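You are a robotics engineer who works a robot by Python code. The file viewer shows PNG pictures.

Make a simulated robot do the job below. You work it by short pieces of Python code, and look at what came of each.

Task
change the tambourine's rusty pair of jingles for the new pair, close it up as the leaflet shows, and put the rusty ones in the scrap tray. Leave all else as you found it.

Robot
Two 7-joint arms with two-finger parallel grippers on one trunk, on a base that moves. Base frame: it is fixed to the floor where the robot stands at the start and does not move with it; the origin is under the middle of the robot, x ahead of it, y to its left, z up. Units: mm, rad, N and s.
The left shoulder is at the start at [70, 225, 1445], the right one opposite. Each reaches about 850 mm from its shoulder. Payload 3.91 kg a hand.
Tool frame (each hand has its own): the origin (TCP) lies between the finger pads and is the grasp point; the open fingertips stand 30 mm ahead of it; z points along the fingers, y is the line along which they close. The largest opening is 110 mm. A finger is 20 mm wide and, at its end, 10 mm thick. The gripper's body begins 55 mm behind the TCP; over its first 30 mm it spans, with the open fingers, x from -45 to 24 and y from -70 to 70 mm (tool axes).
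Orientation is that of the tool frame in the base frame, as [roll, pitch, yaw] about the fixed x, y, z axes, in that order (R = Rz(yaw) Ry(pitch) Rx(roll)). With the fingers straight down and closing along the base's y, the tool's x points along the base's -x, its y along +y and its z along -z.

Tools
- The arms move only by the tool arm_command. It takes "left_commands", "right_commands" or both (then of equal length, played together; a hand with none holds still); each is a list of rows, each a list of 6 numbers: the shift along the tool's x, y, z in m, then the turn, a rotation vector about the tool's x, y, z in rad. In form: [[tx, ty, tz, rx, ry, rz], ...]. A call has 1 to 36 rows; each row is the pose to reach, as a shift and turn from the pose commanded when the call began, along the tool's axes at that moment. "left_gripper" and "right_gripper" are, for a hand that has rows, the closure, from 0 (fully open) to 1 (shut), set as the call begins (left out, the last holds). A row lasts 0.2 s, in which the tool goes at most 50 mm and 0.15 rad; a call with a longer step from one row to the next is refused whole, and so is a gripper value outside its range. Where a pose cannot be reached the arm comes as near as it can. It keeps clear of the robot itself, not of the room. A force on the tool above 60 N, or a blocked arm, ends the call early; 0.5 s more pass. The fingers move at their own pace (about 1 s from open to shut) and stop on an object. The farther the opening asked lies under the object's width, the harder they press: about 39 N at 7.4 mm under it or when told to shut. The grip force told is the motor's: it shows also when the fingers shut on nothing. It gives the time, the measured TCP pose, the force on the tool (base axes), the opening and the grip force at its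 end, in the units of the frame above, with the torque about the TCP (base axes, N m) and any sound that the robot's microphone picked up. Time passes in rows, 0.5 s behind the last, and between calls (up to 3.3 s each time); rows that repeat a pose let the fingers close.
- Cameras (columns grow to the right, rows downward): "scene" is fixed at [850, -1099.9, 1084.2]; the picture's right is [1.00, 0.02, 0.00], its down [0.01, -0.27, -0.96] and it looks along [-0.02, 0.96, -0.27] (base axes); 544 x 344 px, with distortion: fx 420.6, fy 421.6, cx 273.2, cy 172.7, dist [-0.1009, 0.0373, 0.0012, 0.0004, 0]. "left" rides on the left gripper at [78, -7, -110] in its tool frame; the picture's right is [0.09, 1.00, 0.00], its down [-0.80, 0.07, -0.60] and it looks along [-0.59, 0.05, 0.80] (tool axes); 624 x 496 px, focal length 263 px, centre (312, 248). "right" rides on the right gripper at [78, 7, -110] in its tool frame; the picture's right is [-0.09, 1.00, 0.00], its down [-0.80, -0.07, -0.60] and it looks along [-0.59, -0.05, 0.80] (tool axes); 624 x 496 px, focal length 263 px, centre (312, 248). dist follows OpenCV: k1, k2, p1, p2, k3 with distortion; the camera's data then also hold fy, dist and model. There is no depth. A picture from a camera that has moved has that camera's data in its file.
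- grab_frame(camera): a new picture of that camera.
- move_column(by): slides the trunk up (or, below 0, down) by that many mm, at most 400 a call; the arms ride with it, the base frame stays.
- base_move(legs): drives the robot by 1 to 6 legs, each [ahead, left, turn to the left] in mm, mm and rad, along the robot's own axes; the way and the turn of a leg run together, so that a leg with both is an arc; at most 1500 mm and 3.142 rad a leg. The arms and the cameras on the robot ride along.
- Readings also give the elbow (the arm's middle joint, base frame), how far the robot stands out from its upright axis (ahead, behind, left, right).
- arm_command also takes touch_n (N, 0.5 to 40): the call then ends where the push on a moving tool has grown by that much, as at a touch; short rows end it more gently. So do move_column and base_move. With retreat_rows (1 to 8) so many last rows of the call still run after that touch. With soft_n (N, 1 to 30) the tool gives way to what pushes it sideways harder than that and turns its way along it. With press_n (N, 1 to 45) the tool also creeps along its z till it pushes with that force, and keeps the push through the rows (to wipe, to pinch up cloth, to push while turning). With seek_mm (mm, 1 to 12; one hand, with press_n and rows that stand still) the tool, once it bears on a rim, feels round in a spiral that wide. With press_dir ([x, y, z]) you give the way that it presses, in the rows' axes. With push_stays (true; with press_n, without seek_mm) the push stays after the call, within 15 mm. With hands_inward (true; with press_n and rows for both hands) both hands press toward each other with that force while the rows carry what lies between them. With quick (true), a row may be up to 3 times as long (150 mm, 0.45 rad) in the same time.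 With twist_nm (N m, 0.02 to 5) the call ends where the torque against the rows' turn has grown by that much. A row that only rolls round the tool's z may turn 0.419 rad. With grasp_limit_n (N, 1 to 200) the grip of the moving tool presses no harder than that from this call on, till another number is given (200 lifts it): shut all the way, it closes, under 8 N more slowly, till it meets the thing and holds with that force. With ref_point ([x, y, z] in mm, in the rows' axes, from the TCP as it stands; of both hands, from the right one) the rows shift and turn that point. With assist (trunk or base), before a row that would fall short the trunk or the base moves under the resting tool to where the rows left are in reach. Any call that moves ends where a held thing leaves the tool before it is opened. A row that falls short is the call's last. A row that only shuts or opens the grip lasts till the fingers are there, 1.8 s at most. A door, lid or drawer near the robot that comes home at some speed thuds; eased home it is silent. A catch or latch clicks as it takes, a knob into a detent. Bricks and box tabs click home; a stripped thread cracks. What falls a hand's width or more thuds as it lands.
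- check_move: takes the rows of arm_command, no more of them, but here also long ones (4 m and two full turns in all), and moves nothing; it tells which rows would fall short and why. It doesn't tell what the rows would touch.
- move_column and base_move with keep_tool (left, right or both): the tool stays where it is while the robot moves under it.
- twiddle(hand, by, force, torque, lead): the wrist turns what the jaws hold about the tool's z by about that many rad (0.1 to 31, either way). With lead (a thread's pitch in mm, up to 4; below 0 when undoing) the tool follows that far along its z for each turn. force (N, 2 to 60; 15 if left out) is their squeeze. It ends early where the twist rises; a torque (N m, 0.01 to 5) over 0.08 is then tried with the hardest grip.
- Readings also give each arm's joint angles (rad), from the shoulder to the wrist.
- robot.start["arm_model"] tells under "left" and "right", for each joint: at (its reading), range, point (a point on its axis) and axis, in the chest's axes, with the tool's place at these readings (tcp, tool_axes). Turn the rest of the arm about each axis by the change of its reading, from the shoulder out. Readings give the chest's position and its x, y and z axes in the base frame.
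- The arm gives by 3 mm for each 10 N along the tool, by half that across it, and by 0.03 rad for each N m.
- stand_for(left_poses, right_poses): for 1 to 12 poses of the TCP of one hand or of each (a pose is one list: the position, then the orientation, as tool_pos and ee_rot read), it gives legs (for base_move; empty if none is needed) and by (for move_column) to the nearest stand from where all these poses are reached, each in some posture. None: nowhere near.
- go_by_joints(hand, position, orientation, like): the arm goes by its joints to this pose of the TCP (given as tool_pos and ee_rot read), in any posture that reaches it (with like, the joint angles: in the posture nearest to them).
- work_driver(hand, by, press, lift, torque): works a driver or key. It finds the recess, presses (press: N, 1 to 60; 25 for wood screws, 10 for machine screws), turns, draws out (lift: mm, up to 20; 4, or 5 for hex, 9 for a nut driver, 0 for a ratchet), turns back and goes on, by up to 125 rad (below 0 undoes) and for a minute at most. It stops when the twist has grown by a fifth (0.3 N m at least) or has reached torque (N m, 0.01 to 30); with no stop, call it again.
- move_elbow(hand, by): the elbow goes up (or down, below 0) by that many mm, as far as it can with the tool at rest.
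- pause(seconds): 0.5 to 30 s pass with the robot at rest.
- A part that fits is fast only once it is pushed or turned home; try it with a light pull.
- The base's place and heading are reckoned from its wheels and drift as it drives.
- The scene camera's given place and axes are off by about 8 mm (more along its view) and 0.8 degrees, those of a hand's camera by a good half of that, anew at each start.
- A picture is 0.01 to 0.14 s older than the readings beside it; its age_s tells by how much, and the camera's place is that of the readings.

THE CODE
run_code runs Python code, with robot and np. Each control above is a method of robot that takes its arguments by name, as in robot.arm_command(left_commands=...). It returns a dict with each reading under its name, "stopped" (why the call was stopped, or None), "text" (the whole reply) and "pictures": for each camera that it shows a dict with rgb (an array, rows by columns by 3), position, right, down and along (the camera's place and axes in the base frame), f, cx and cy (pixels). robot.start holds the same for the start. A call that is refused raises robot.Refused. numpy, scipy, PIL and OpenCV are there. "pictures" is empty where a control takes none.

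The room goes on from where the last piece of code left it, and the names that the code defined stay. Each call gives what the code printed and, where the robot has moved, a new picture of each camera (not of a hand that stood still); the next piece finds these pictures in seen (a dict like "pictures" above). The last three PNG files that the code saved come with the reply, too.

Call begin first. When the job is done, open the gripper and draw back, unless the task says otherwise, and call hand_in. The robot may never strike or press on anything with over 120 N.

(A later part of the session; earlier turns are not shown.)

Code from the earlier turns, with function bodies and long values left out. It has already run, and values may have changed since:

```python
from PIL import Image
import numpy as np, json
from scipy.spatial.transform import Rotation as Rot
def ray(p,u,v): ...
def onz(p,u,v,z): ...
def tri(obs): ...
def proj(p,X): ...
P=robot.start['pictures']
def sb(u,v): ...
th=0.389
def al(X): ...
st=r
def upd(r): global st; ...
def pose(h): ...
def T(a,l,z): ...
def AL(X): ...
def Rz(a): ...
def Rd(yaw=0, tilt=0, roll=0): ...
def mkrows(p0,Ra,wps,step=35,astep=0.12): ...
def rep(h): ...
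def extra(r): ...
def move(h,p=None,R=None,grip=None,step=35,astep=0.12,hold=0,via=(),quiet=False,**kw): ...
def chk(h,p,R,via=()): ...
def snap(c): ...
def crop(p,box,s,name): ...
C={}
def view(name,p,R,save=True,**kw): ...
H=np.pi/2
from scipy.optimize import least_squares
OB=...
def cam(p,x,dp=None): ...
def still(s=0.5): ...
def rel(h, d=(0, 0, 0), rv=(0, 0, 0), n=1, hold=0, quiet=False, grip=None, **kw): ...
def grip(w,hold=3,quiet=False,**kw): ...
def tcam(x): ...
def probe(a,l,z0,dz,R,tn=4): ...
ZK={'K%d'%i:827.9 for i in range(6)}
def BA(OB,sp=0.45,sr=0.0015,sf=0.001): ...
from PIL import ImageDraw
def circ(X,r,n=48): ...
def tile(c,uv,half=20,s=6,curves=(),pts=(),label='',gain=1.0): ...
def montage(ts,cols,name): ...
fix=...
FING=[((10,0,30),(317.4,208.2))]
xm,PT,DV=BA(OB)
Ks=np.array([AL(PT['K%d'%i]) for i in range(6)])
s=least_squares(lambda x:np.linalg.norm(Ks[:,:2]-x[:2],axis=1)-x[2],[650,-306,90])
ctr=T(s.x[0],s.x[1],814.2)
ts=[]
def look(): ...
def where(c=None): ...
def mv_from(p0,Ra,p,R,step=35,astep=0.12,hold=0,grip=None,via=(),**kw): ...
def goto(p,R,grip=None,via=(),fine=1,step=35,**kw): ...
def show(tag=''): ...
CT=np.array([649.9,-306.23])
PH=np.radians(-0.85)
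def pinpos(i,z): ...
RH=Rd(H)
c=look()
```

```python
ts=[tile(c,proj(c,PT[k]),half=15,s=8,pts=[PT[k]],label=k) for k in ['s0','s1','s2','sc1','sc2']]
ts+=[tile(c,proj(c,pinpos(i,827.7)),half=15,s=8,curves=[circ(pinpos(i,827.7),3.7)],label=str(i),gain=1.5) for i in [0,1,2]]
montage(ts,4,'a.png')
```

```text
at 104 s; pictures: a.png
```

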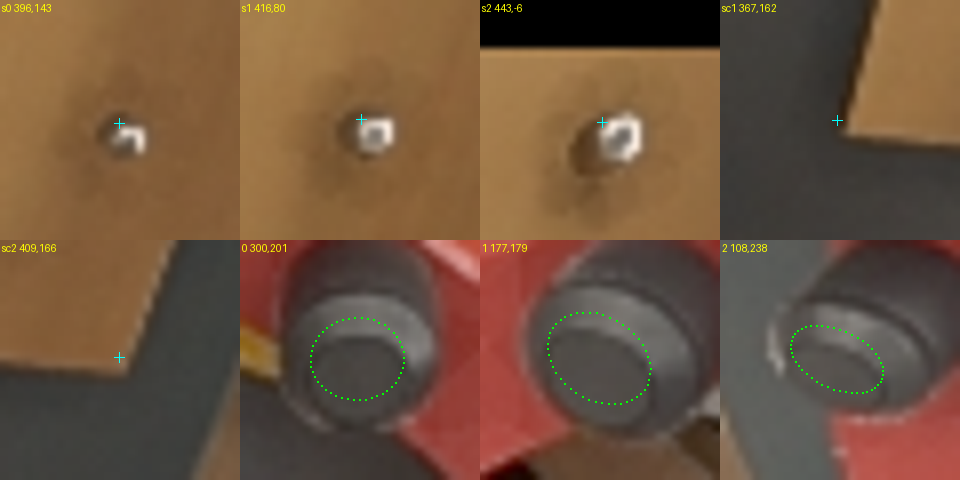

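```python
from scipy.ndimage import map_coordinates, gaussian_filter
from scipy.optimize import minimize
def projN(c,X):
    d=np.asarray(X,float)-c['position'];z=d@c['along']
    return np.stack([c['cx']+c['f']*(d@c['right'])/z,c['cy']+c['f']*(d@c['down'])/z],-1)
def grads(c,sig=0.7):
    if 'G' not in c:
        a=np.sqrt(c['rgb']/255.)
        c['G']=[(gaussian_filter(a[...,k],sig,order=(0,1)),gaussian_filter(a[...,k],sig,order=(1,0))) for k in range(3)]
    return c['G']
def escore(c,X,Tn,raw=False):
    u=projN(c,X);t=projN(c,X+0.05*Tn)-u;t/=np.linalg.norm(t,axis=-1,keepdims=True)+1e-12
    co=[u[...,1]-0.5,u[...,0]-0.5];s=0
    for gx,gy in grads(c):
        s=s+(map_coordinates(gx,co,order=1)*t[...,1]-map_coordinates(gy,co,order=1)*t[...,0])**2
    s=np.sqrt(np.sqrt(s))
    return s if raw else s.mean(-1)
def arc(X,r,a0,a1,n):
    t=np.linspace(a0,a1,n);return X+r*np.c_[np.cos(t),np.sin(t),0*t],np.c_[-np.sin(t),np.cos(t),0*t]
CAP=dict(rt=3.6,r=6.4,ch=2.3,h=13.7)
def capmodel(c,top,d=None,parts='tfbsn'):
    d=d or CAP; v=c['position']-top;a=np.arctan2(v[1],v[0]);Z=np.array([0,0,1.]);L=[]
    if 't' in parts: L.append(arc(top,d['rt'],0,2*np.pi,30))
    if 'f' in parts: L.append(arc(top-Z*d['ch'],d['r'],a+H,a+3*H,20))
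    if 'n' in parts: L.append(arc(top-Z*d['ch'],d['r'],a-H,a+H,16))
    if 'b' in parts: L.append(arc(top-Z*d['h'],d['r'],a-H,a+H,24))
    if 's' in parts:
        for sg in (1,-1):
            e=np.array([np.cos(a+sg*H),np.sin(a+sg*H),0])*d['r'];zz=np.linspace(d['ch'],d['h'],8)
            L.append((top+e-zz[:,None]*Z,np.tile(Z,(8,1))))
    return np.vstack([l[0] for l in L]),np.vstack([l[1] for l in L])
def search(c,X,Tn,rad=3.5):
    best=np.zeros(3)
    for rr,stp in ((rad,0.3),(0.4,0.05)):
        g=np.arange(-rr,rr+1e-6,stp);D=np.array([[x,y,0] for x in g for y in g])+best
        s=escore(c,X[None]+D[:,None],Tn[None]);best=D[np.argmax(s)]
    return best,s.max()
def findcap(c,top,rad=3.5,parts='tfbsn'):
    X,Tn=capmodel(c,top,parts=parts);d,s=search(c,X,Tn,rad);return top+d,s
items=[(c,pinpos(i,827.7)) for i in (0,1)]
for v,k in [('c3',0),('c5',3),('c5',4),('c5',5),('c7',4),('c7',1),('c7',0),('c12',2),('c12',4),('c12',5)]:
    items.append((cam(C[v],xm,DV[v]),pinpos(k,827.7)))
for it in range(2):
    tops=[findcap(cc,t)[0] for cc,t in items]
    f=lambda x:-sum(escore(cc,*capmodel(cc,t,dict(rt=x[0],r=x[1],ch=x[2],h=x[3]))) for (cc,_),t in zip(items,tops))
    s=minimize(f,list(CAP.values()),method='Nelder-Mead');CAP=dict(zip(CAP,s.x));print(CAP)
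print([np.round(AL(t-i[1])[:2],2).tolist() for t,i in zip(tops,items)])
montage([tile(cc,proj(cc,t-[0,0,5]),half=22,s=6,curves=[capmodel(cc,t)[0]],gain=1.5) for (cc,_),t in zip(items,tops)],6,'a.png')
```

```text
{'rt': np.float64(3.772844671298136), 'r': np.float64(6.356232258567314), 'ch': np.float64(2.2362774668909244), 'h': np.float64(13.625175566585444)}
{'rt': np.float64(3.7823007220291895), 'r': np.float64(6.352247471514554), 'ch': np.float64(2.2346744917228154), 'h': np.float64(13.611842599668961)}
[[-0.53, 1.35], [0.01, 1.62], [0.31, 0.09], [-0.68, 0.33], [-0.01, 0.38], [-0.28, 0.38], [-0.41, 0.33], [0.08, -0.2], [-0.17, -0.42], [0.6, 0.02], [0.81, 0.26], [0.09, 0.61]]
at 104 s; pictures: a.png
```

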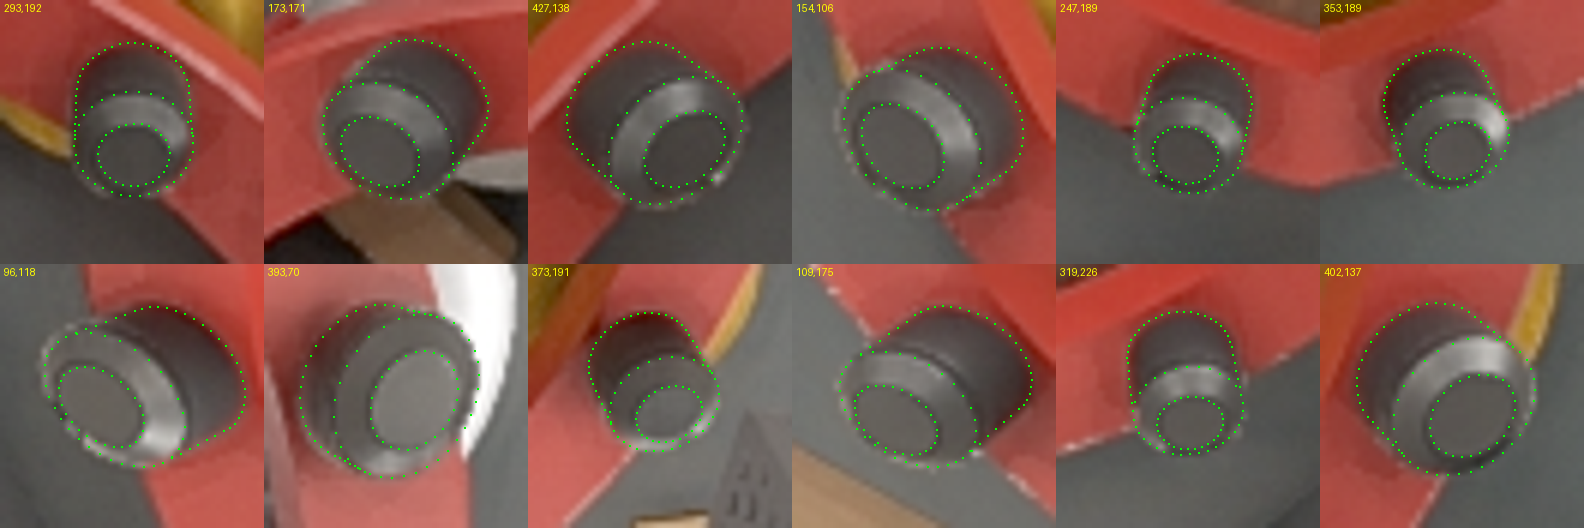

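```python
def trel(d=(0,0,0),rv=(0,0,0),n=1,hold=1,grip=None,**kw):
    rows=[[float(x) for x in list(np.array(d,float)/1000*i/n)+list(np.array(rv,float)*i/n)] for i in range(1,n+1)]
    rows+=[rows[-1]]*hold
    a={'left_commands':rows}
    if grip is not None: a['left_gripper']=float(min(1,max(0,1-grip/110)))
    r=upd(robot.arm_command(**a,**kw))
    for l in r['text'].split('\n'):
        if not l.startswith(('time','left_','right_','trunk','robot x','stands','chest','left joints allow')): print('  >',l[:200])
    return r
def intool(c,X): return c['R'].T@(np.array(X)-c['tcp'])
def look2():
    # camera pose with height averaged between both readings
    c=look();p,R=pose('left');dz=(p[2]-c['tcp'][2])/2
    c['tcp']=c['tcp']+[0,0,dz];c['position']=c['position']+[0,0,dz];return c
def servo_cap(top,n=3,tol=0.3,parts='tfbsn'):
    for i in range(n):
        c=look2();t,s=findcap(c,top,parts=parts);e=intool(c,t)
        print('  cap in tool',e,'score %.3f'%s)
        if np.linalg.norm(e[:2])<tol or i==n-1: break
        trel((e[0],e[1],0));still()
    return c,t
top=pinpos(0,827.7)
c,t=servo_cap(top,2)
trel((0,0,c['tcp'][2]-847.5),n=3);still()
c,t=servo_cap(top,3);show()
t1=tile(c,(316,210),half=50,s=6,curves=[capmodel(c,t)[0]],gain=1.5)
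trel(hold=6,grip=0,grasp_limit_n=30);still();show()
c=look2();t2=tile(c,(316,210),half=50,s=6,gain=1.5);montage([t1,t2],2,'a.png');cA=c
```

```text
cap in tool [-0.28  0.12 34.99] score 0.278
  cap in tool [-0.3   0.12 34.94] score 0.269
  cap in tool [ 0.35  0.08 18.78] score 0.272
  cap in tool [-0.24  0.03 19.69] score 0.267
 t 107.2 AL [ 603.15 -385.2   847.39] z [0.002, 0.001, -1.0] yaw 1.573 F [ 0.89 -0.47  0.1 ] M [-0.01 -0.01  0.03] w 29.9 gf 0.0
 t 110.1 AL [ 603.11 -384.84  847.64] z [0.006, 0.003, -1.0] yaw 1.572 F [0.14 1.13 1.6 ] M [0.04 0.04 0.  ] w 12.1 gf 28.0
at 110 s; pictures: scene, left, a.png
```

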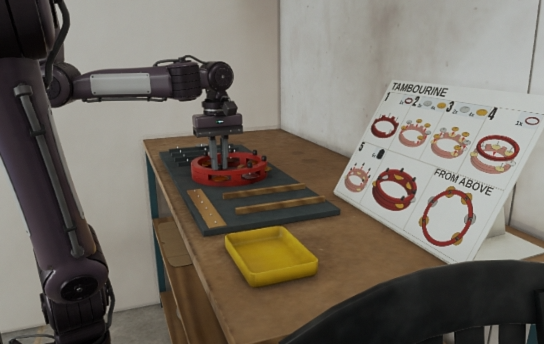

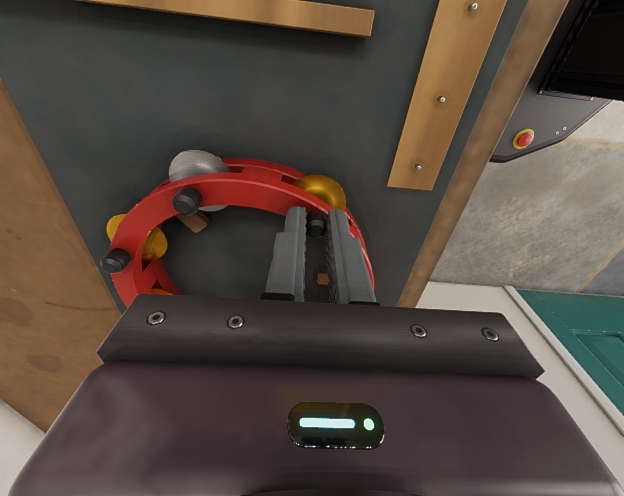

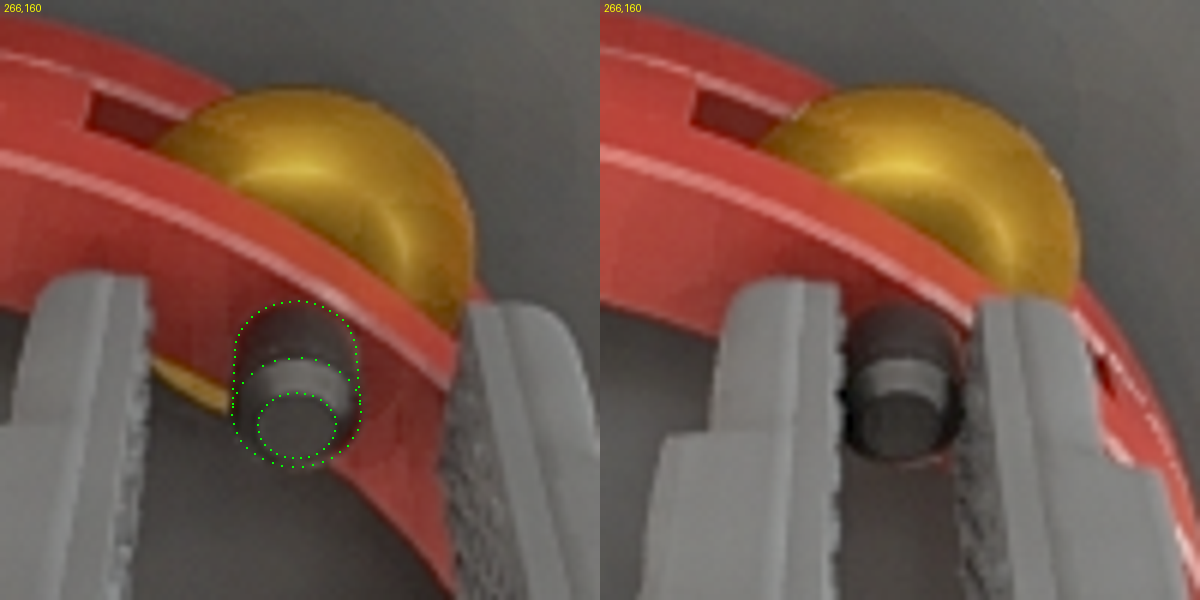

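```python
for i in range(4):
    trel((0,0,-1),n=1,hold=2);show()
    if st['left_ft_force'][2]<-12: break
c=look2();montage([tile(cA,(260,200),half=110,s=3,gain=1.5),tile(c,(260,200),half=110,s=3,gain=1.5)],2,'a.png')
for i in (1,2):
    print(AL(findcap(cA,pinpos(i,827.7))[0]),AL(findcap(c,pinpos(i,827.7))[0]))
```

```text
t 110.8 AL [ 603.11 -384.85  847.64] z [0.006, 0.003, -1.0] yaw 1.572 F [ 0.49  1.2  -2.6 ] M [ 0.06  0.01 -0.03] w 12.1 gf 27.8
 t 111.5 AL [ 602.75 -385.47  848.17] z [0.006, 0.002, -1.0] yaw 1.573 F [ 0.32  1.06 -2.7 ] M [-0.01  0.02  0.  ] w 12.1 gf 28.0
 t 112.2 AL [ 603.26 -385.68  849.48] z [0.006, 0.002, -1.0] yaw 1.573 F [ 2.08  1.64 -2.4 ] M [0.01 0.03 0.  ] w 12.1 gf 27.8
 t 112.9 AL [ 602.31 -384.98  850.37] z [0.006, 0.002, -1.0] yaw 1.573 F [ 0.58  2.46 -3.2 ] M [-0.02  0.03  0.  ] w 12.1 gf 27.9
[ 677.89 -394.28  827.7 ] [ 678.32 -392.18  827.7 ]
[ 734.6  -344.42  827.7 ] [ 735.28 -342.64  827.7 ]
at 113 s; pictures: scene, left, a.png
```

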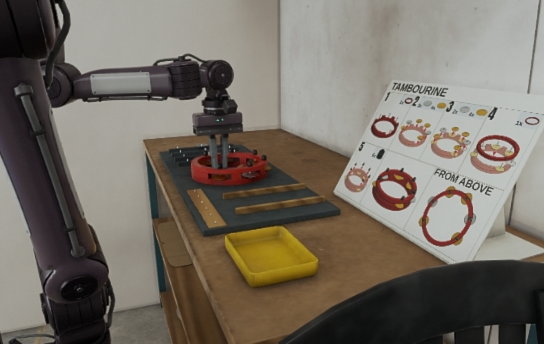

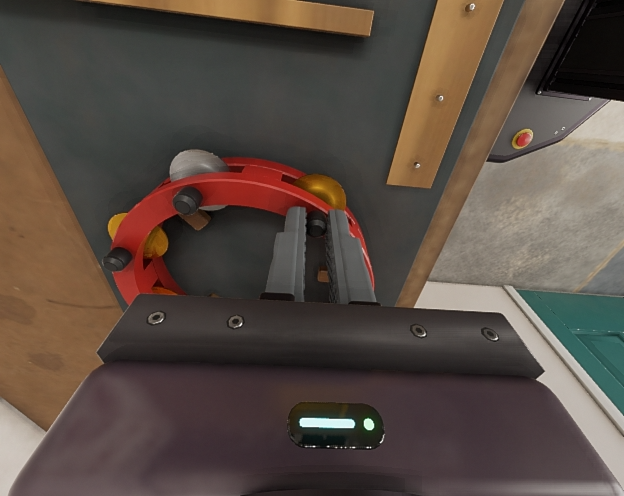

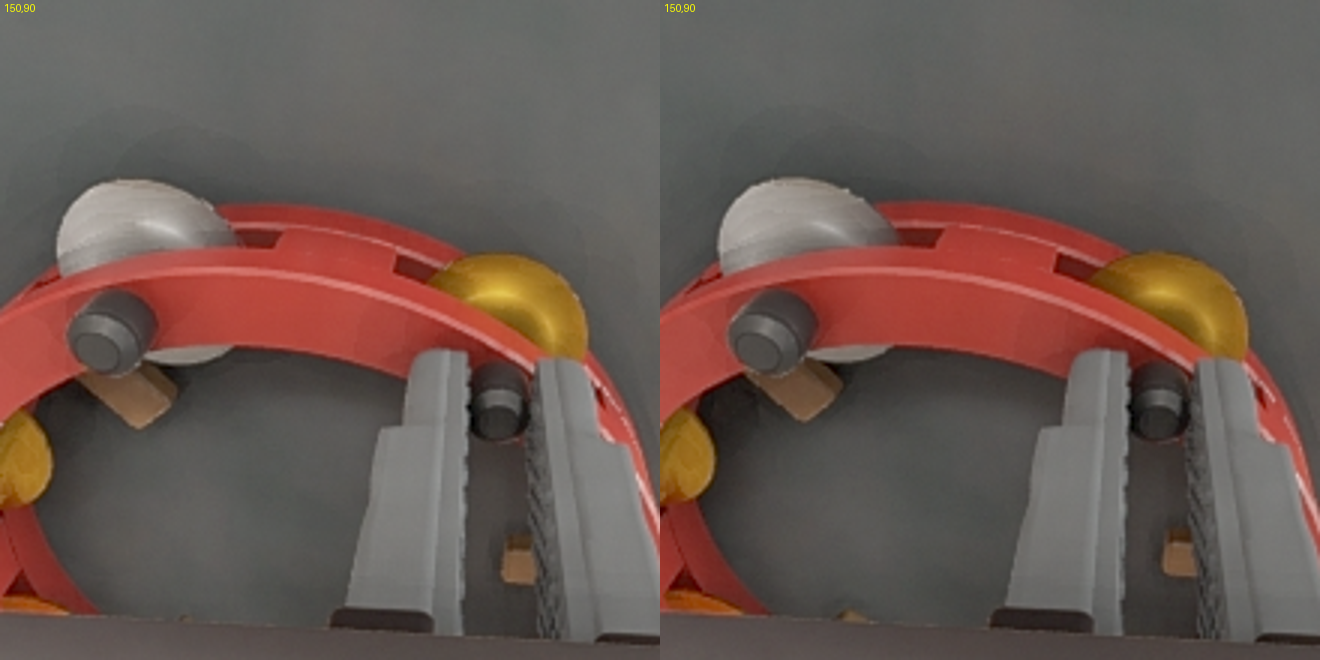

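```python
trel((0,0,1.5),hold=2);show()
trel(rv=(0,0,0.15),n=10,hold=2,twist_nm=0.15);show()
c=look2();montage([tile(cA,(260,200),half=110,s=3,gain=1.5),tile(c,(260,200),half=110,s=3,gain=1.5)],2,'a.png')
for i in (1,2):
    print(AL(findcap(c,pinpos(i,827.7))[0]))
```

```text
t 113.6 AL [ 603.65 -384.91  849.45] z [0.005, 0.002, -1.0] yaw 1.572 F [ 0.97  0.25 -2.3 ] M [-0.03  0.02  0.04] w 12.1 gf 28.1
 t 116.1 AL [ 603.39 -385.48  848.66] z [0.003, 0.001, -1.0] yaw 1.424 F [ 0.53  0.76 -2.3 ] M [0.02 0.03 0.  ] w 12.1 gf 27.4
[ 677.35 -393.62  827.7 ]
[ 734.07 -343.88  827.7 ]
at 116 s; pictures: scene, left, a.png
```

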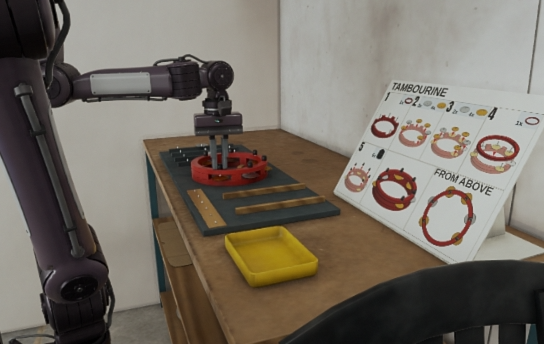

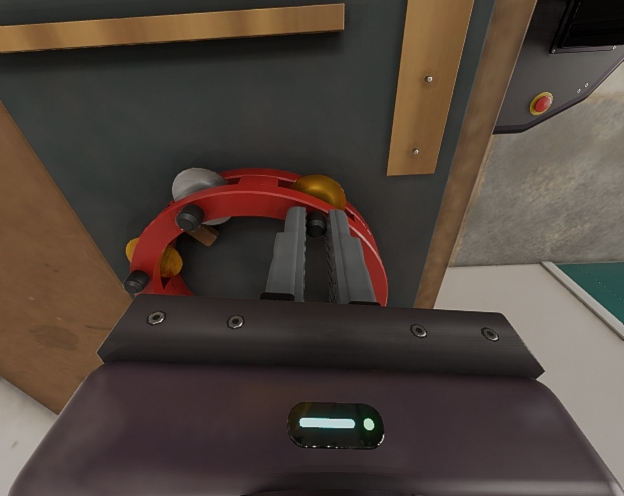

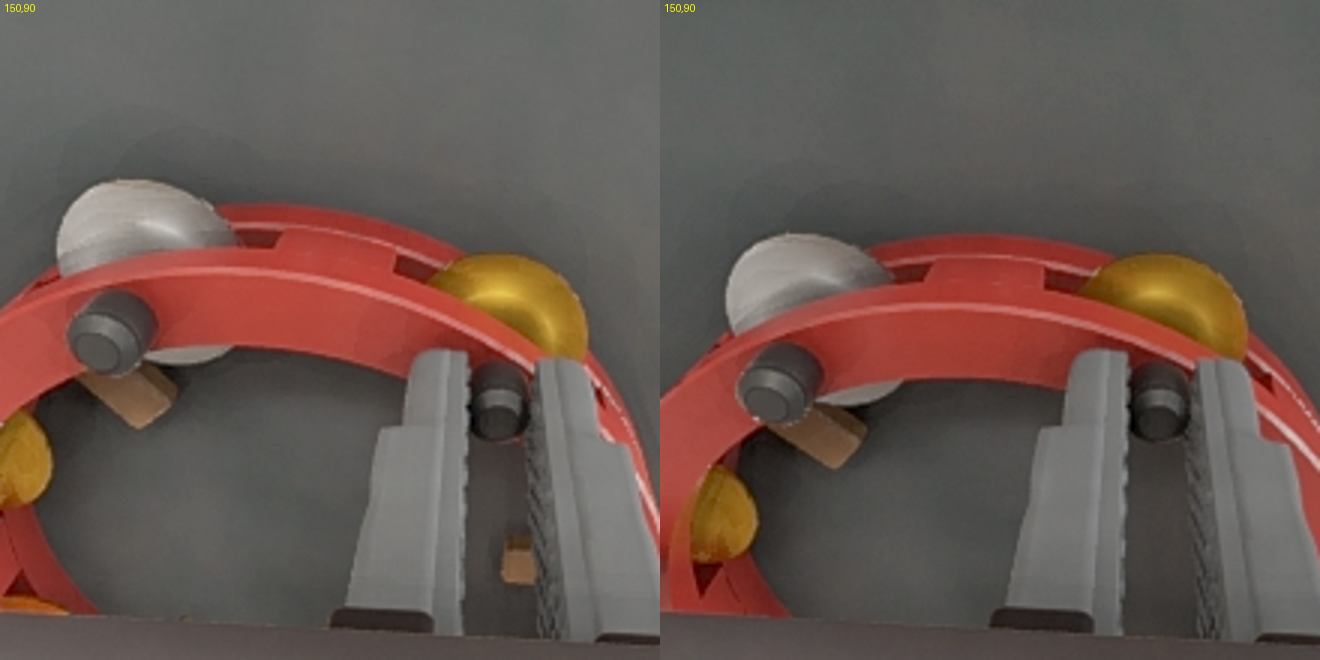

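```python
trel((0,0,-1),rv=(0,0,-0.75),n=8,hold=2,twist_nm=0.2);show()
trel((0,0,0),rv=(0,0,0.6),n=6,hold=2,twist_nm=0.2);show()
c=look2();montage([tile(cA,(290,200),half=60,s=5,gain=1.5),tile(c,(290,200),half=60,s=5,gain=1.5)],2,'a.png')
```

```text
t 118.2 AL [ 602.96 -385.46  850.05] z [-0.0, 0.006, -1.0] yaw 2.172 F [ 0.98  1.33 -2.6 ] M [-0.05 -0.01  0.  ] w 12.1 gf 27.6
 t 119.9 AL [ 603.   -385.68  850.03] z [0.005, 0.004, -1.0] yaw 1.571 F [ 0.66  1.35 -2.5 ] M [0.03 0.01 0.02] w 12.1 gf 28.3
at 120 s; pictures: scene, left, a.png
```

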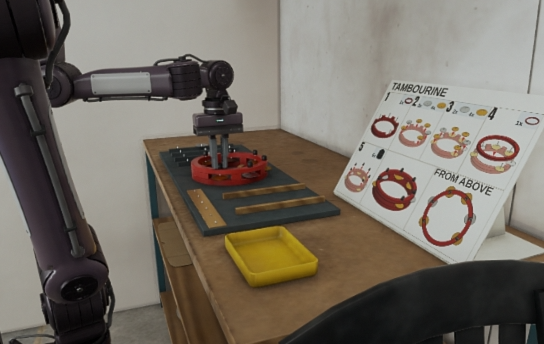

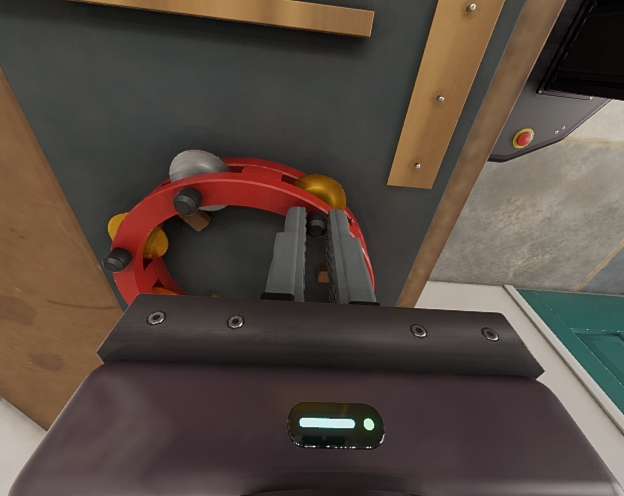

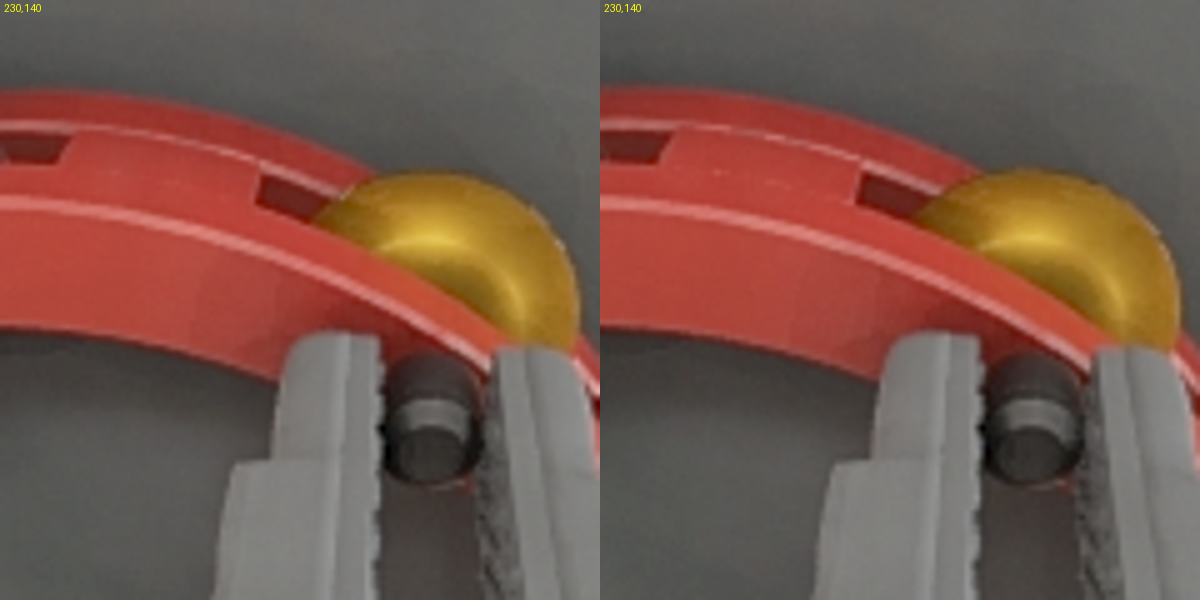

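```python
trel((0,0,2.6),n=3,hold=2);show()
trel(hold=4,grip=26);show()
trel((0,0,-25),n=2)
RM=Rd(-H)
goto(T(700,-250,875),Rd(0.6),fine=0)
chk('left',T(700,-250,875),RM,via=[(T(700,-250,875),Rd(-0.5))])
goto(T(700,-250,875),RM,via=[(T(700,-250,875),Rd(-0.5))],fine=0);show();print(st['left_joint angles'])
chk('left',T(531,-617,806),RM,via=[(pinpos(0,875),RM),(T(533,-450,860),RM),(T(531,-617,850),RM)])
```

```text
t 121.0 AL [ 602.26 -385.56  847.61] z [0.004, 0.004, -1.0] yaw 1.571 F [-0.65 -0.27 -2.  ] M [ 0.    0.05 -0.01] w 12.1 gf 27.6
 t 122.6 AL [ 601.85 -385.32  847.7 ] z [0.004, 0.004, -1.0] yaw 1.572 F [-0.39 -0.16 -0.2 ] M [-0.02 -0.    0.01] w 26.3 gf 0.1
every row is in reach
 t 130.5 AL [ 699.23 -249.75  875.65] z [-0.001, -0.003, -1.0] yaw -1.571 F [-0.62 -0.72  0.6 ] M [-0.01 -0.03 -0.02] w 26.3 gf 0.0
[0.468, 0.077, 0.3, 1.14, -1.058, -1.648, -0.801]
left hand would fall short: row 10, 11 (row 10: the arm would meet the robot's body; short by 11.0 mm and 0.0 rad; another posture of the arm reaches the last pose; with assist the robot looks for a place from which the rows are in reach)
at 131 s; pictures: scene, left
```

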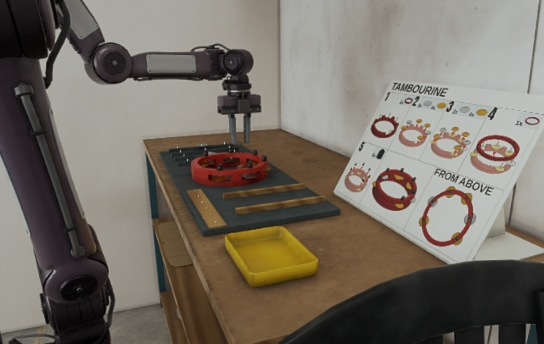

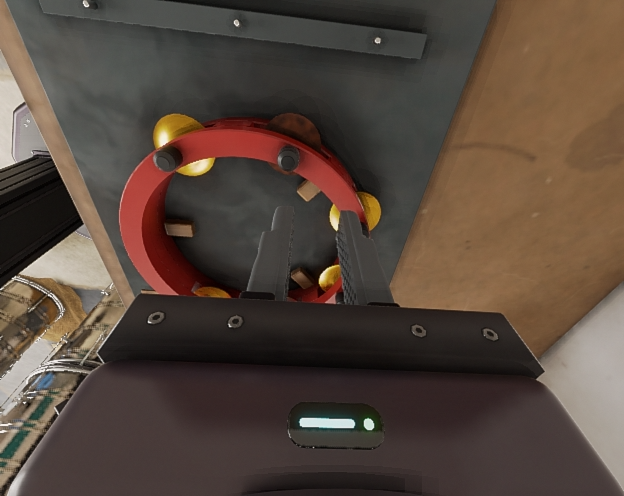

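```python
RS=Rd(-2.5)
chk('left',T(531,-617,806),RS,via=[(pinpos(0,875),RM),(T(533,-450,860),RS),(T(531,-617,850),RS)])
def RR(tau,psi=H): return Rd(psi-np.pi,-tau)
def rtcp(contact,R): return np.array(contact)-R@np.array([-10,0,30.])
rep('right');print(st['right_joint angles'])
via=[(T(360,-830,760),Rd(-0.3)),(T(420,-800,900),Rd(-0.8)),(T(560,-720,900),RR(0.4))]
RPARK=T(660,-660,890)
chk('right',RPARK,RR(1.0),via=via)
```

```text
left hand would fall short: row 15, 16 (row 15: the arm would meet the robot's body; short by 8.0 mm and 0.0 rad; another posture of the arm reaches the last pose; with assist the robot looks for a place from which the rows are in reach)
right t 130.5 AL [ 291.54 -836.46  604.5 ] zaxis [-0.001, 0.001, -1.0] F [0.5, -0.3, 0.1] M [-0.01, 0.02, -0.03] w 109.9 gf 0.0 stop None
[0.344, 0.866, -1.824, 1.335, -0.161, -0.424, 1.791]
right hand would fall short: row 8, 9, 10, 11, 12, 13, 14, 15, 16, 17, 18 (row 8: joint 5, 7 at its end (1 is at the shoulder); short by 7.0 mm and 0.017 rad; another posture of the arm reaches the last pose; with assist the robot looks for a place from which the rows are in reach)
at 131 s; pictures: scene
```

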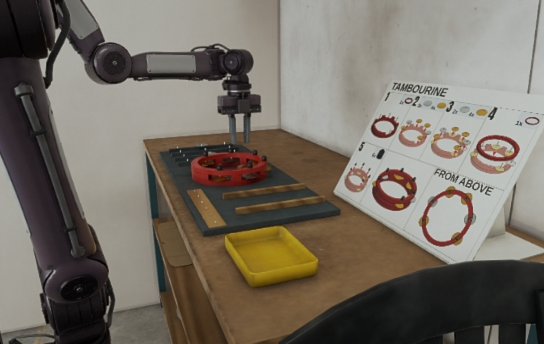

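```python
AM=robot.start['arm_model']
def fk(h,q,full=False):
    m=AM[h];Rc=np.eye(3);t=np.zeros(3);pts=[]
    for i in range(7):
        a=np.array(m['axis'][i]);a=a/np.linalg.norm(a);p=np.array(m['point'][i])
        pts.append(Rc@p+t)
        Ri=Rot.from_rotvec(a*(q[i]-m['at'][i])).as_matrix()
        t=Rc@(p-Ri@p)+t;Rc=Rc@Ri
    Cx=np.array(st['chest axes']).T;cp=np.array(st['chest position'])
    P_=cp+Cx@(Rc@np.array(m['tcp'])+t);R_=Cx@Rc@np.array(m['tool_axes']).T
    if full: return P_,R_,[cp+Cx@p for p in pts]
    return P_,R_
def ik(h,p,R,q0,w=0.5):
    lo,hi=np.array(AM[h]['range']).T
    def f(q):
        P_,R_=fk(h,q);return np.r_[P_-p,300*Rot.from_matrix(R_.T@R).as_rotvec(),w*(q-q0)]
    s=least_squares(f,np.clip(q0,lo+0.06,hi-0.06),bounds=(lo+0.05,hi-0.05),max_nfev=60)
    return s.x,np.linalg.norm(s.fun[:6])
print(fk('right',st['right_joint angles'])[0],st['right_tool_pos'])
def ringpt(deg,z=814.2): 
    a=np.radians(deg);return T(CT[0]+92*np.cos(a),CT[1]+92*np.sin(a),z)
rng=np.random.default_rng(0)
R=RR(1.08);p=rtcp(ringpt(-92),R)
lo,hi=np.array(AM['right']['range']).T
sol=[]
for i in range(30):
    q,e=ik('right',p,R,rng.uniform(lo,hi),0.1)
    if e<2: sol.append(q)
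for q in sorted(sol,key=lambda q:q[2]): print(q,AL(fk('right',q,True)[2][3]))
```

```text
[ 586.36 -663.58  606.96] [587.0, -663.4, 604.5]
[ 1.14  0.01 -2.52  0.79  0.56  0.51 -1.58] [ 477.   -751.01 1187.52]
[ 1.12  0.05 -2.41  0.82  0.45  0.54 -1.7 ] [ 475.56 -760.25 1184.9 ]
[ 1.11  0.08 -2.32  0.84  0.35  0.56 -1.79] [ 473.57 -767.45 1181.74]
[ 1.11  0.08 -2.31  0.84  0.35  0.56 -1.8 ] [ 473.51 -767.63 1181.64]
[ 0.97  0.16 -1.84  0.87 -0.17  0.59 -2.3 ] [ 454.72 -788.55 1155.05]
[ 0.92  0.17 -1.69  0.85 -0.33  0.57 -2.45] [ 447.25 -788.31 1144.99]
[ 0.9   0.16 -1.64  0.84 -0.37  0.56 -2.5 ] [ 444.95 -787.56 1141.93]
[ 0.88  0.16 -1.58  0.82 -0.44  0.55 -2.56] [ 441.9  -786.1  1137.94]
[ 0.83  0.14 -1.41  0.78 -0.6   0.49 -2.73] [ 433.71 -779.42 1127.54]
[ 0.77  0.1  -1.22  0.71 -0.76  0.41 -2.92] [ 425.82 -768.51 1118.16]
[ 0.76  0.09 -1.18  0.7  -0.79  0.39 -2.95] [ 424.39 -765.94 1116.56]
[ 0.69 -0.03 -0.72  0.52 -1.04  0.11  2.95] [ 413.22 -735.79 1106.46]
[ 0.67 -0.06 -0.6   0.48 -1.08  0.01  2.86] [ 411.31 -729.13 1105.42]
[ 0.67 -0.07 -0.56  0.47 -1.09 -0.01  2.84] [ 410.77 -727.39 1105.14]
[ 0.63 -0.14 -0.21  0.41 -1.13 -0.3   2.62] [ 403.19 -712.79 1100.83]
[ 0.51 -0.35  0.52  0.55 -1.01 -0.98  2.15] [ 367.53 -663.28 1088.49]
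[ 1.06 -0.35  2.42  0.41  1.14 -0.38 -0.56] [ 455.8  -667.76 1176.54]
[ 1.06 -0.35  2.42  0.41  1.14 -0.38 -0.56] [ 455.8  -667.76 1176.54]
[ 1.06 -0.35  2.42  0.41  1.14 -0.38 -0.56] [ 455.8  -667.76 1176.54]
[ 1.06 -0.35  2.42  0.41  1.14 -0.38 -0.56] [ 455.81 -667.76 1176.54]
[ 1.07 -0.33  2.52  0.41  1.13 -0.3  -0.61] [ 457.27 -672.78 1176.11]
at 131 s; pictures: none, as the robot has not moved
```

```python
p=pose('right')[0]
chk('right',p,Rd(4.3),via=[(p,Rd(1.5)),(p,Rd(3.0))])
rows=[[0,0,0,0,0,-4.3*i/12] for i in range(1,13)]
try:
    r=upd(robot.arm_command(right_commands=rows,right_gripper=1.0));rep('right');extra(r)
except robot.Refused as e: print(e)
print(st['right_joint angles'])
```

```text
every row is in reach
right t 133.4 AL [ 292.28 -836.77  604.7 ] zaxis [-0.002, 0.001, -1.0] F [0.8, 0.5, 1.4] M [0.01, 0.0, 0.02] w 0.1 gf 30.2 stop None
  > right joints allow a turn about the tool's z of: [6.283, -0.873]
[0.559, 0.796, -2.169, 1.337, -0.105, -0.401, -2.297]
at 133 s; pictures: scene, right
```

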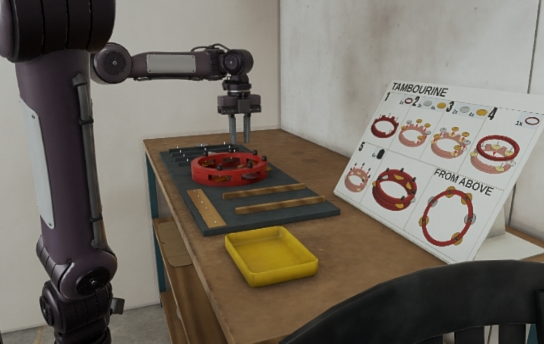

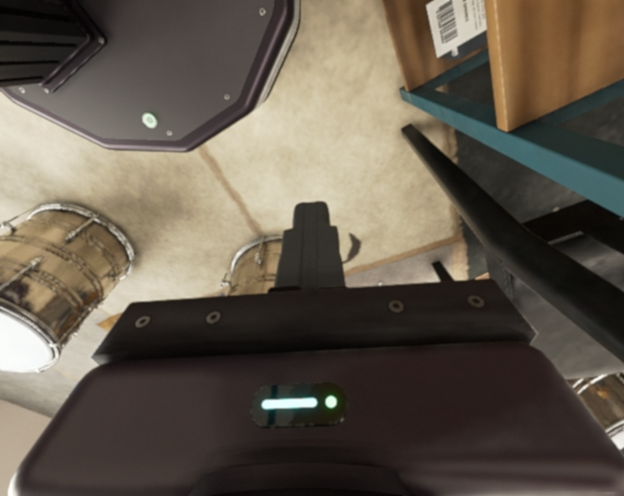

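```python
via=[(T(340,-830,770),Rd(4.3)),(T(400,-820,880),Rd(4.3)),(T(560,-740,900),RR(0.4,1.2))]
RPARK=T(680,-670,890)
chk('right',RPARK,RR(1.0,1.3),via=via)
p0,Ra=pose('right');rows=mkrows(p0,Ra,via+[(RPARK,RR(1.0,1.3))])
ok=robot.check_move(right_commands=rows)['text'].startswith('every')
if ok:
    move('right',RPARK,RR(1.0,1.3),via=via);print(st['right_joint angles'],AL(st['right_elbow']))
```

```text
every row is in reach
right t 138.5 AL [ 681.   -669.93  890.2 ] zaxis [0.229, 0.807, -0.544] F [-0.2, 0.3, 0.2] M [0.01, -0.01, 0.04] w 0.1 gf 30.3 stop None
  > right joints allow a turn about the tool's z of: [6.283, -1.222]
[0.997, 0.843, -1.639, 1.33, -0.325, 0.518, -2.358] [ 387.08 -968.03 1210.9 ]
at 139 s; pictures: scene, right
```

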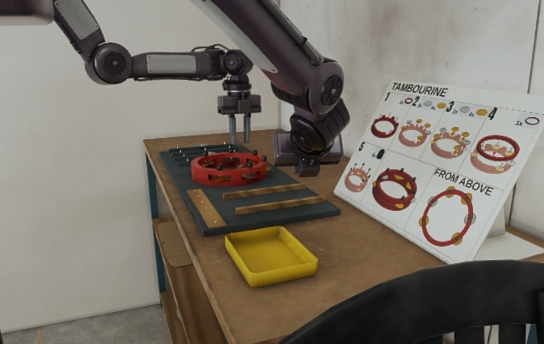

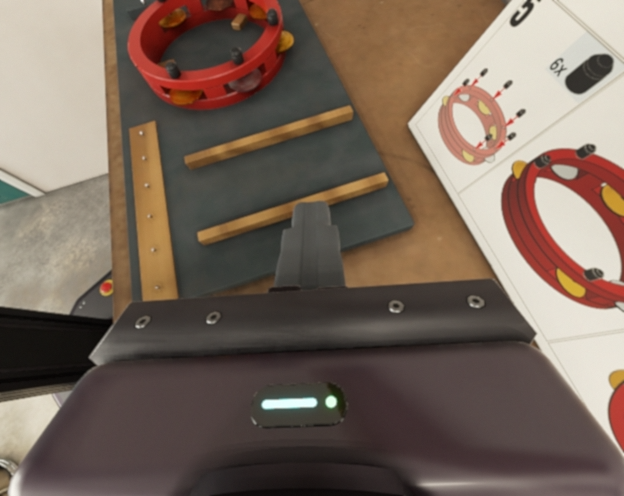

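```python
S0=P['scene']
pr=np.array(robot.start['right_tool_pos']);Rr=Rot.from_euler('xyz',robot.start['right_ee_rot']).as_matrix()
g=[[pr+Rr@np.array([x,-45,z]) for z in np.arange(-220,31,2.5)] for x in (-75,-50,0,50,100)]+[[pr+Rr@np.array([x,-45,z]) for x in np.arange(-75,101,2.5)] for z in (30,-55,-100,-150,-200)]
t1=tile(S0,proj(S0,pr+[0,0,70]),half=65,s=5,curves=g,gain=1.6)
t2=tile(seen['scene'],(300,150),half=65,s=5,gain=1.6)
montage([t1,t2],2,'a.png')
```

```text
at 139 s; pictures: a.png
```

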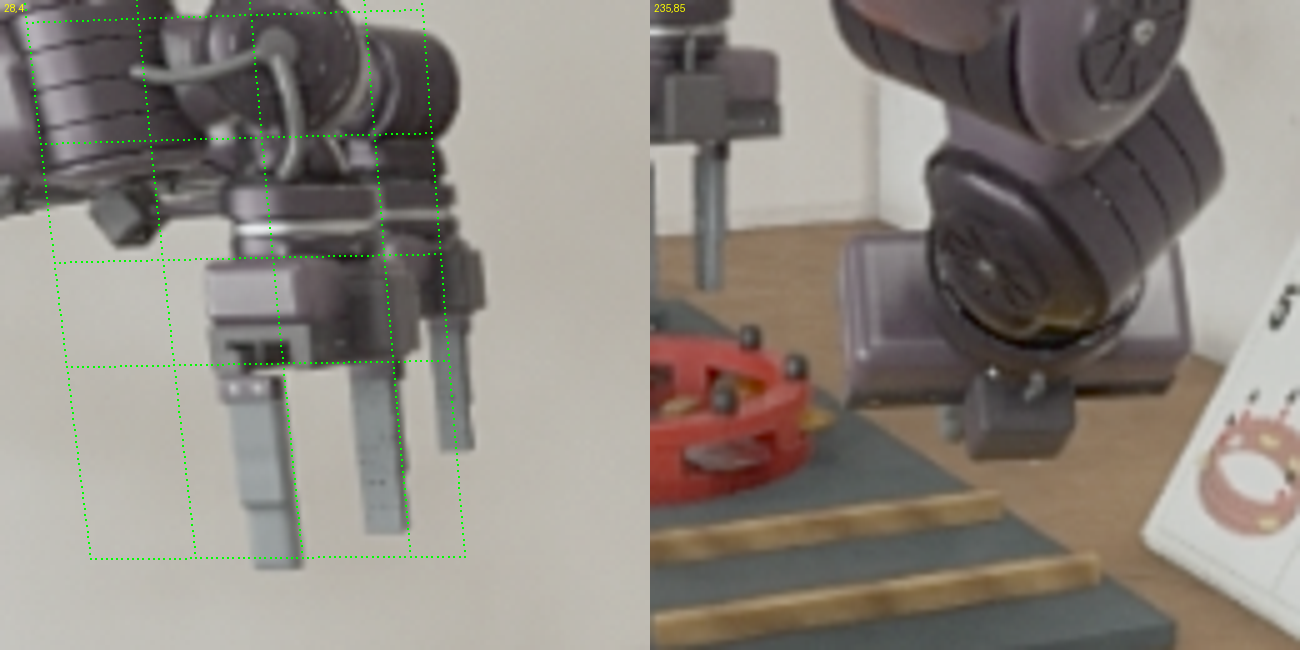

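```python
def rpre(deg,tau,psi,dz=8):
    R=RR(tau,psi);p=rtcp(ringpt(deg),R)
    via=[(p+T(0,0,45)-60*np.array([R[0,2],R[1,2],0]),R),(p+[0,0,35],R)]
    p0,Ra=pose('right');rows=mkrows(p0,Ra,via+[(p+[0,0,-4],R)])
    t=robot.check_move(right_commands=rows)['text'];print(t)
    if not t.startswith('every'): return False
    move('right',p+[0,0,dz],R,via=via,hold=1,step=30)
    print('  err',AL(pose('right')[0]-p),st['right_joint angles']);return True
def rpress(n=22):
    rel('right',(0,0,-12),n=12,touch_n=4,quiet=True);rep('right')
    p,R=pose('right');print('  contact z',(p+R@[-10,0,30])[2])
    d=(R.T@[0,0,-1.]).tolist()
    r=upd(robot.arm_command(right_commands=[[0]*6]*6,press_n=n,press_dir=d,push_stays=True));rep('right');extra(r)
rpre(-93,1.0,H)
g=snap('right');crop(g,(200,100,424,300),4,'a.png')
```

```text
every row is in reach
right t 141.8 AL [ 645.  -420.   849.1] zaxis [0.003, 0.844, -0.537] F [0.5, 0.3, -0.6] M [0.02, 0.03, 0.03] w 0.1 gf 30.4 stop None
  > right joints allow a turn about the tool's z of: [5.76, -1.396]
  err [-0.09 -2.06 10.28] [0.979, 0.22, -1.728, 0.995, -0.347, 0.447, -2.382]
at 142 s; pictures: scene, right, a.png
```

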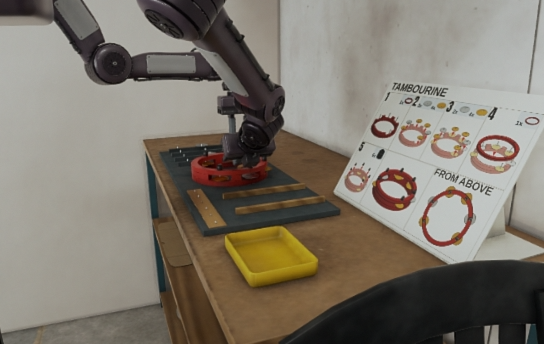

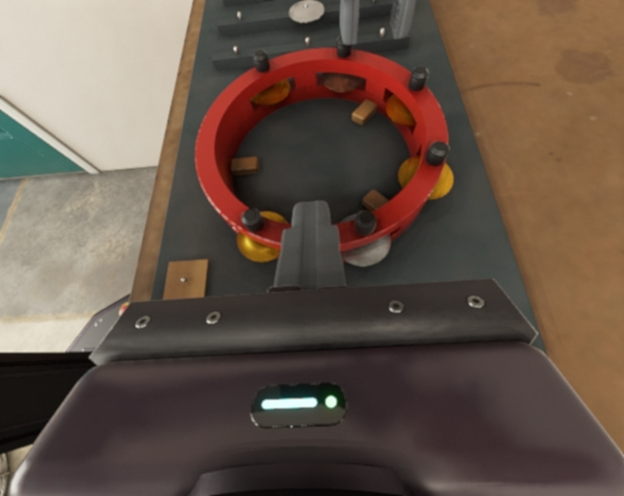

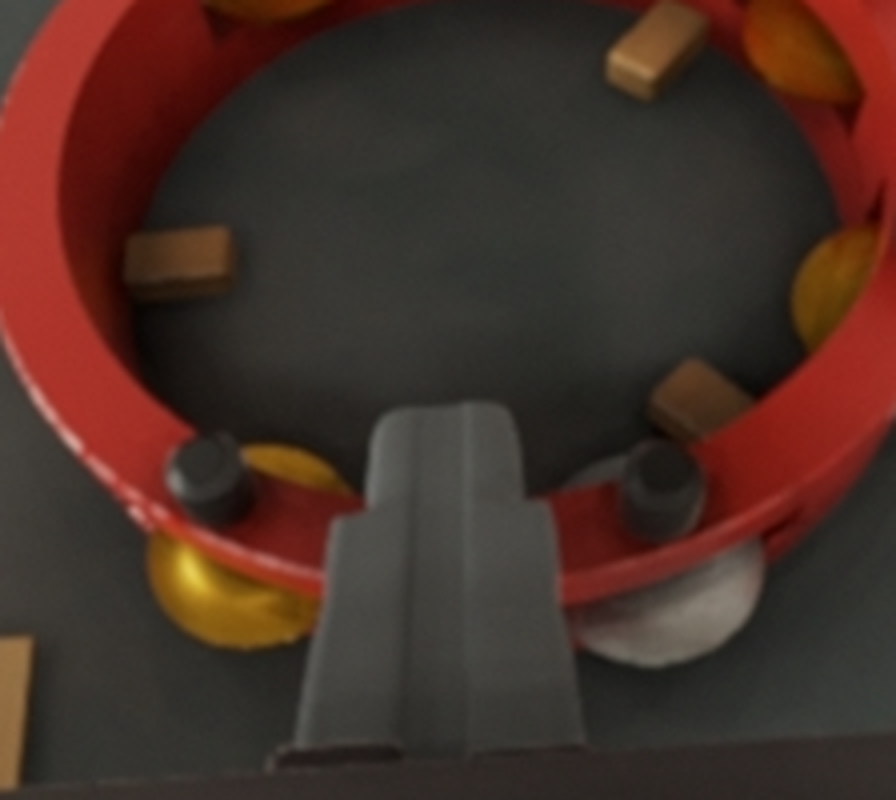

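```python
rel('right',T(0,3,0),quiet=True)
rpress()
chk('left',pinpos(0,847),RM,via=[(pinpos(0,865)+T(0,40,10),RM),(pinpos(0,865),RM)])
```

```text
right t 145.7 AL [ 644.98 -415.03  838.2 ] zaxis [0.004, 0.844, -0.537] F [1.4, -0.4, 1.2] M [0.02, 0.01, -0.01] w 0.1 gf 30.0 stop stopped in row 12 (right hand): the force on the tool changed by as much as was asked; the commanded pose now lies on the row's line, as far along as the tool got
  contact z 813.6558861340666
right t 147.1 AL [ 647.3 -413.6  836.1] zaxis [0.004, 0.859, -0.512] F [0.7, -0.4, 22.1] M [0.4, 0.17, 0.05] w 0.1 gf 30.8 stop None
  > right joints allow a turn about the tool's z of: [5.76, -1.396]
every row is in reach
at 147 s; pictures: scene, right
```

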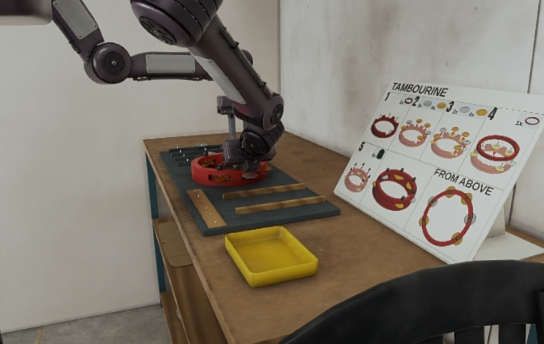

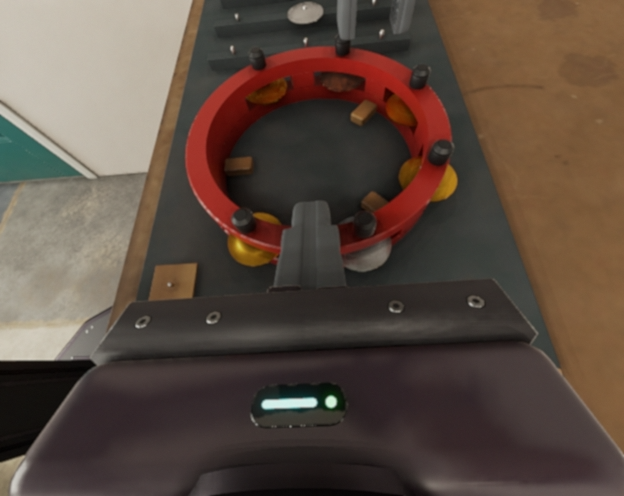

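```python
ZG=847.5
def grab_cap(top,R,via=(),zg=ZG):
    goto(top*[1,1,0]+[0,0,zg+15],R,via=via,grip=24,fine=0);still()
    c,t=servo_cap(top,2,0.4)
    trel((0,0,c['tcp'][2]-zg),n=3);still()
    c,t=servo_cap(top,3,0.35);show('pre')
    t1=tile(c,(316,215),half=45,s=5,curves=[capmodel(c,t)[0]],gain=1.5)
    trel(hold=6,grip=0,grasp_limit_n=35);show('grip')
    return t1
t1=grab_cap(pinpos(0,827.7),RM,via=[(pinpos(0,865)+T(0,40,10),RM)])
cA=look2()
for i in range(7):
    trel((0,0,-1),hold=2);print(st['left_tool_pos'][2],st['left_ft_force'],st['right_ft_force'],st['left_width'])
    if st['left_ft_force'][2]<-17: break
c=look2();montage([t1,tile(cA,(316,215),half=45,s=5,gain=1.5),tile(c,(316,215),half=45,s=5,gain=1.5)],3,'a.png')
```

```text
cap in tool [-0.39  0.67 34.47] score 0.321
  cap in tool [-0.35  0.75 34.42] score 0.326
  cap in tool [-0.07 -0.13 19.18] score 0.378
pre t 153.1 AL [ 603.25 -387.02  846.88] z [0.004, 0.002, -1.0] yaw -1.570 F [ 0.2  -0.84  0.4 ] M [-0.   -0.01  0.02] w 24.5 gf 0.1
grip t 155.3 AL [ 602.77 -387.05  846.45] z [0.003, 0.004, -1.0] yaw -1.570 F [-1.03  1.18 -0.1 ] M [0.03 0.03 0.  ] w 12.4 gf 28.8
845.9 [-1.0, -1.3, -0.1] [-1.1, 0.2, 20.6] 12.4
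845.9 [-1.0, -0.1, -3.5] [0.0, 0.4, 21.0] 12.4
  > heard: pop
849.9 [-0.1, 0.3, 0.0] [-1.0, -0.1, 21.3] 12.4
850.4 [-0.9, 0.5, -0.1] [0.7, -0.2, 21.4] 12.4
851.2 [-1.3, -1.2, -0.1] [-0.5, 0.8, 20.9] 12.4
852.1 [-0.5, 0.4, -0.2] [0.4, -0.1, 20.1] 12.4
855.0 [-1.1, -0.3, 0.3] [-0.6, 0.1, 21.0] 12.4
at 160 s; pictures: scene, left, a.png
```

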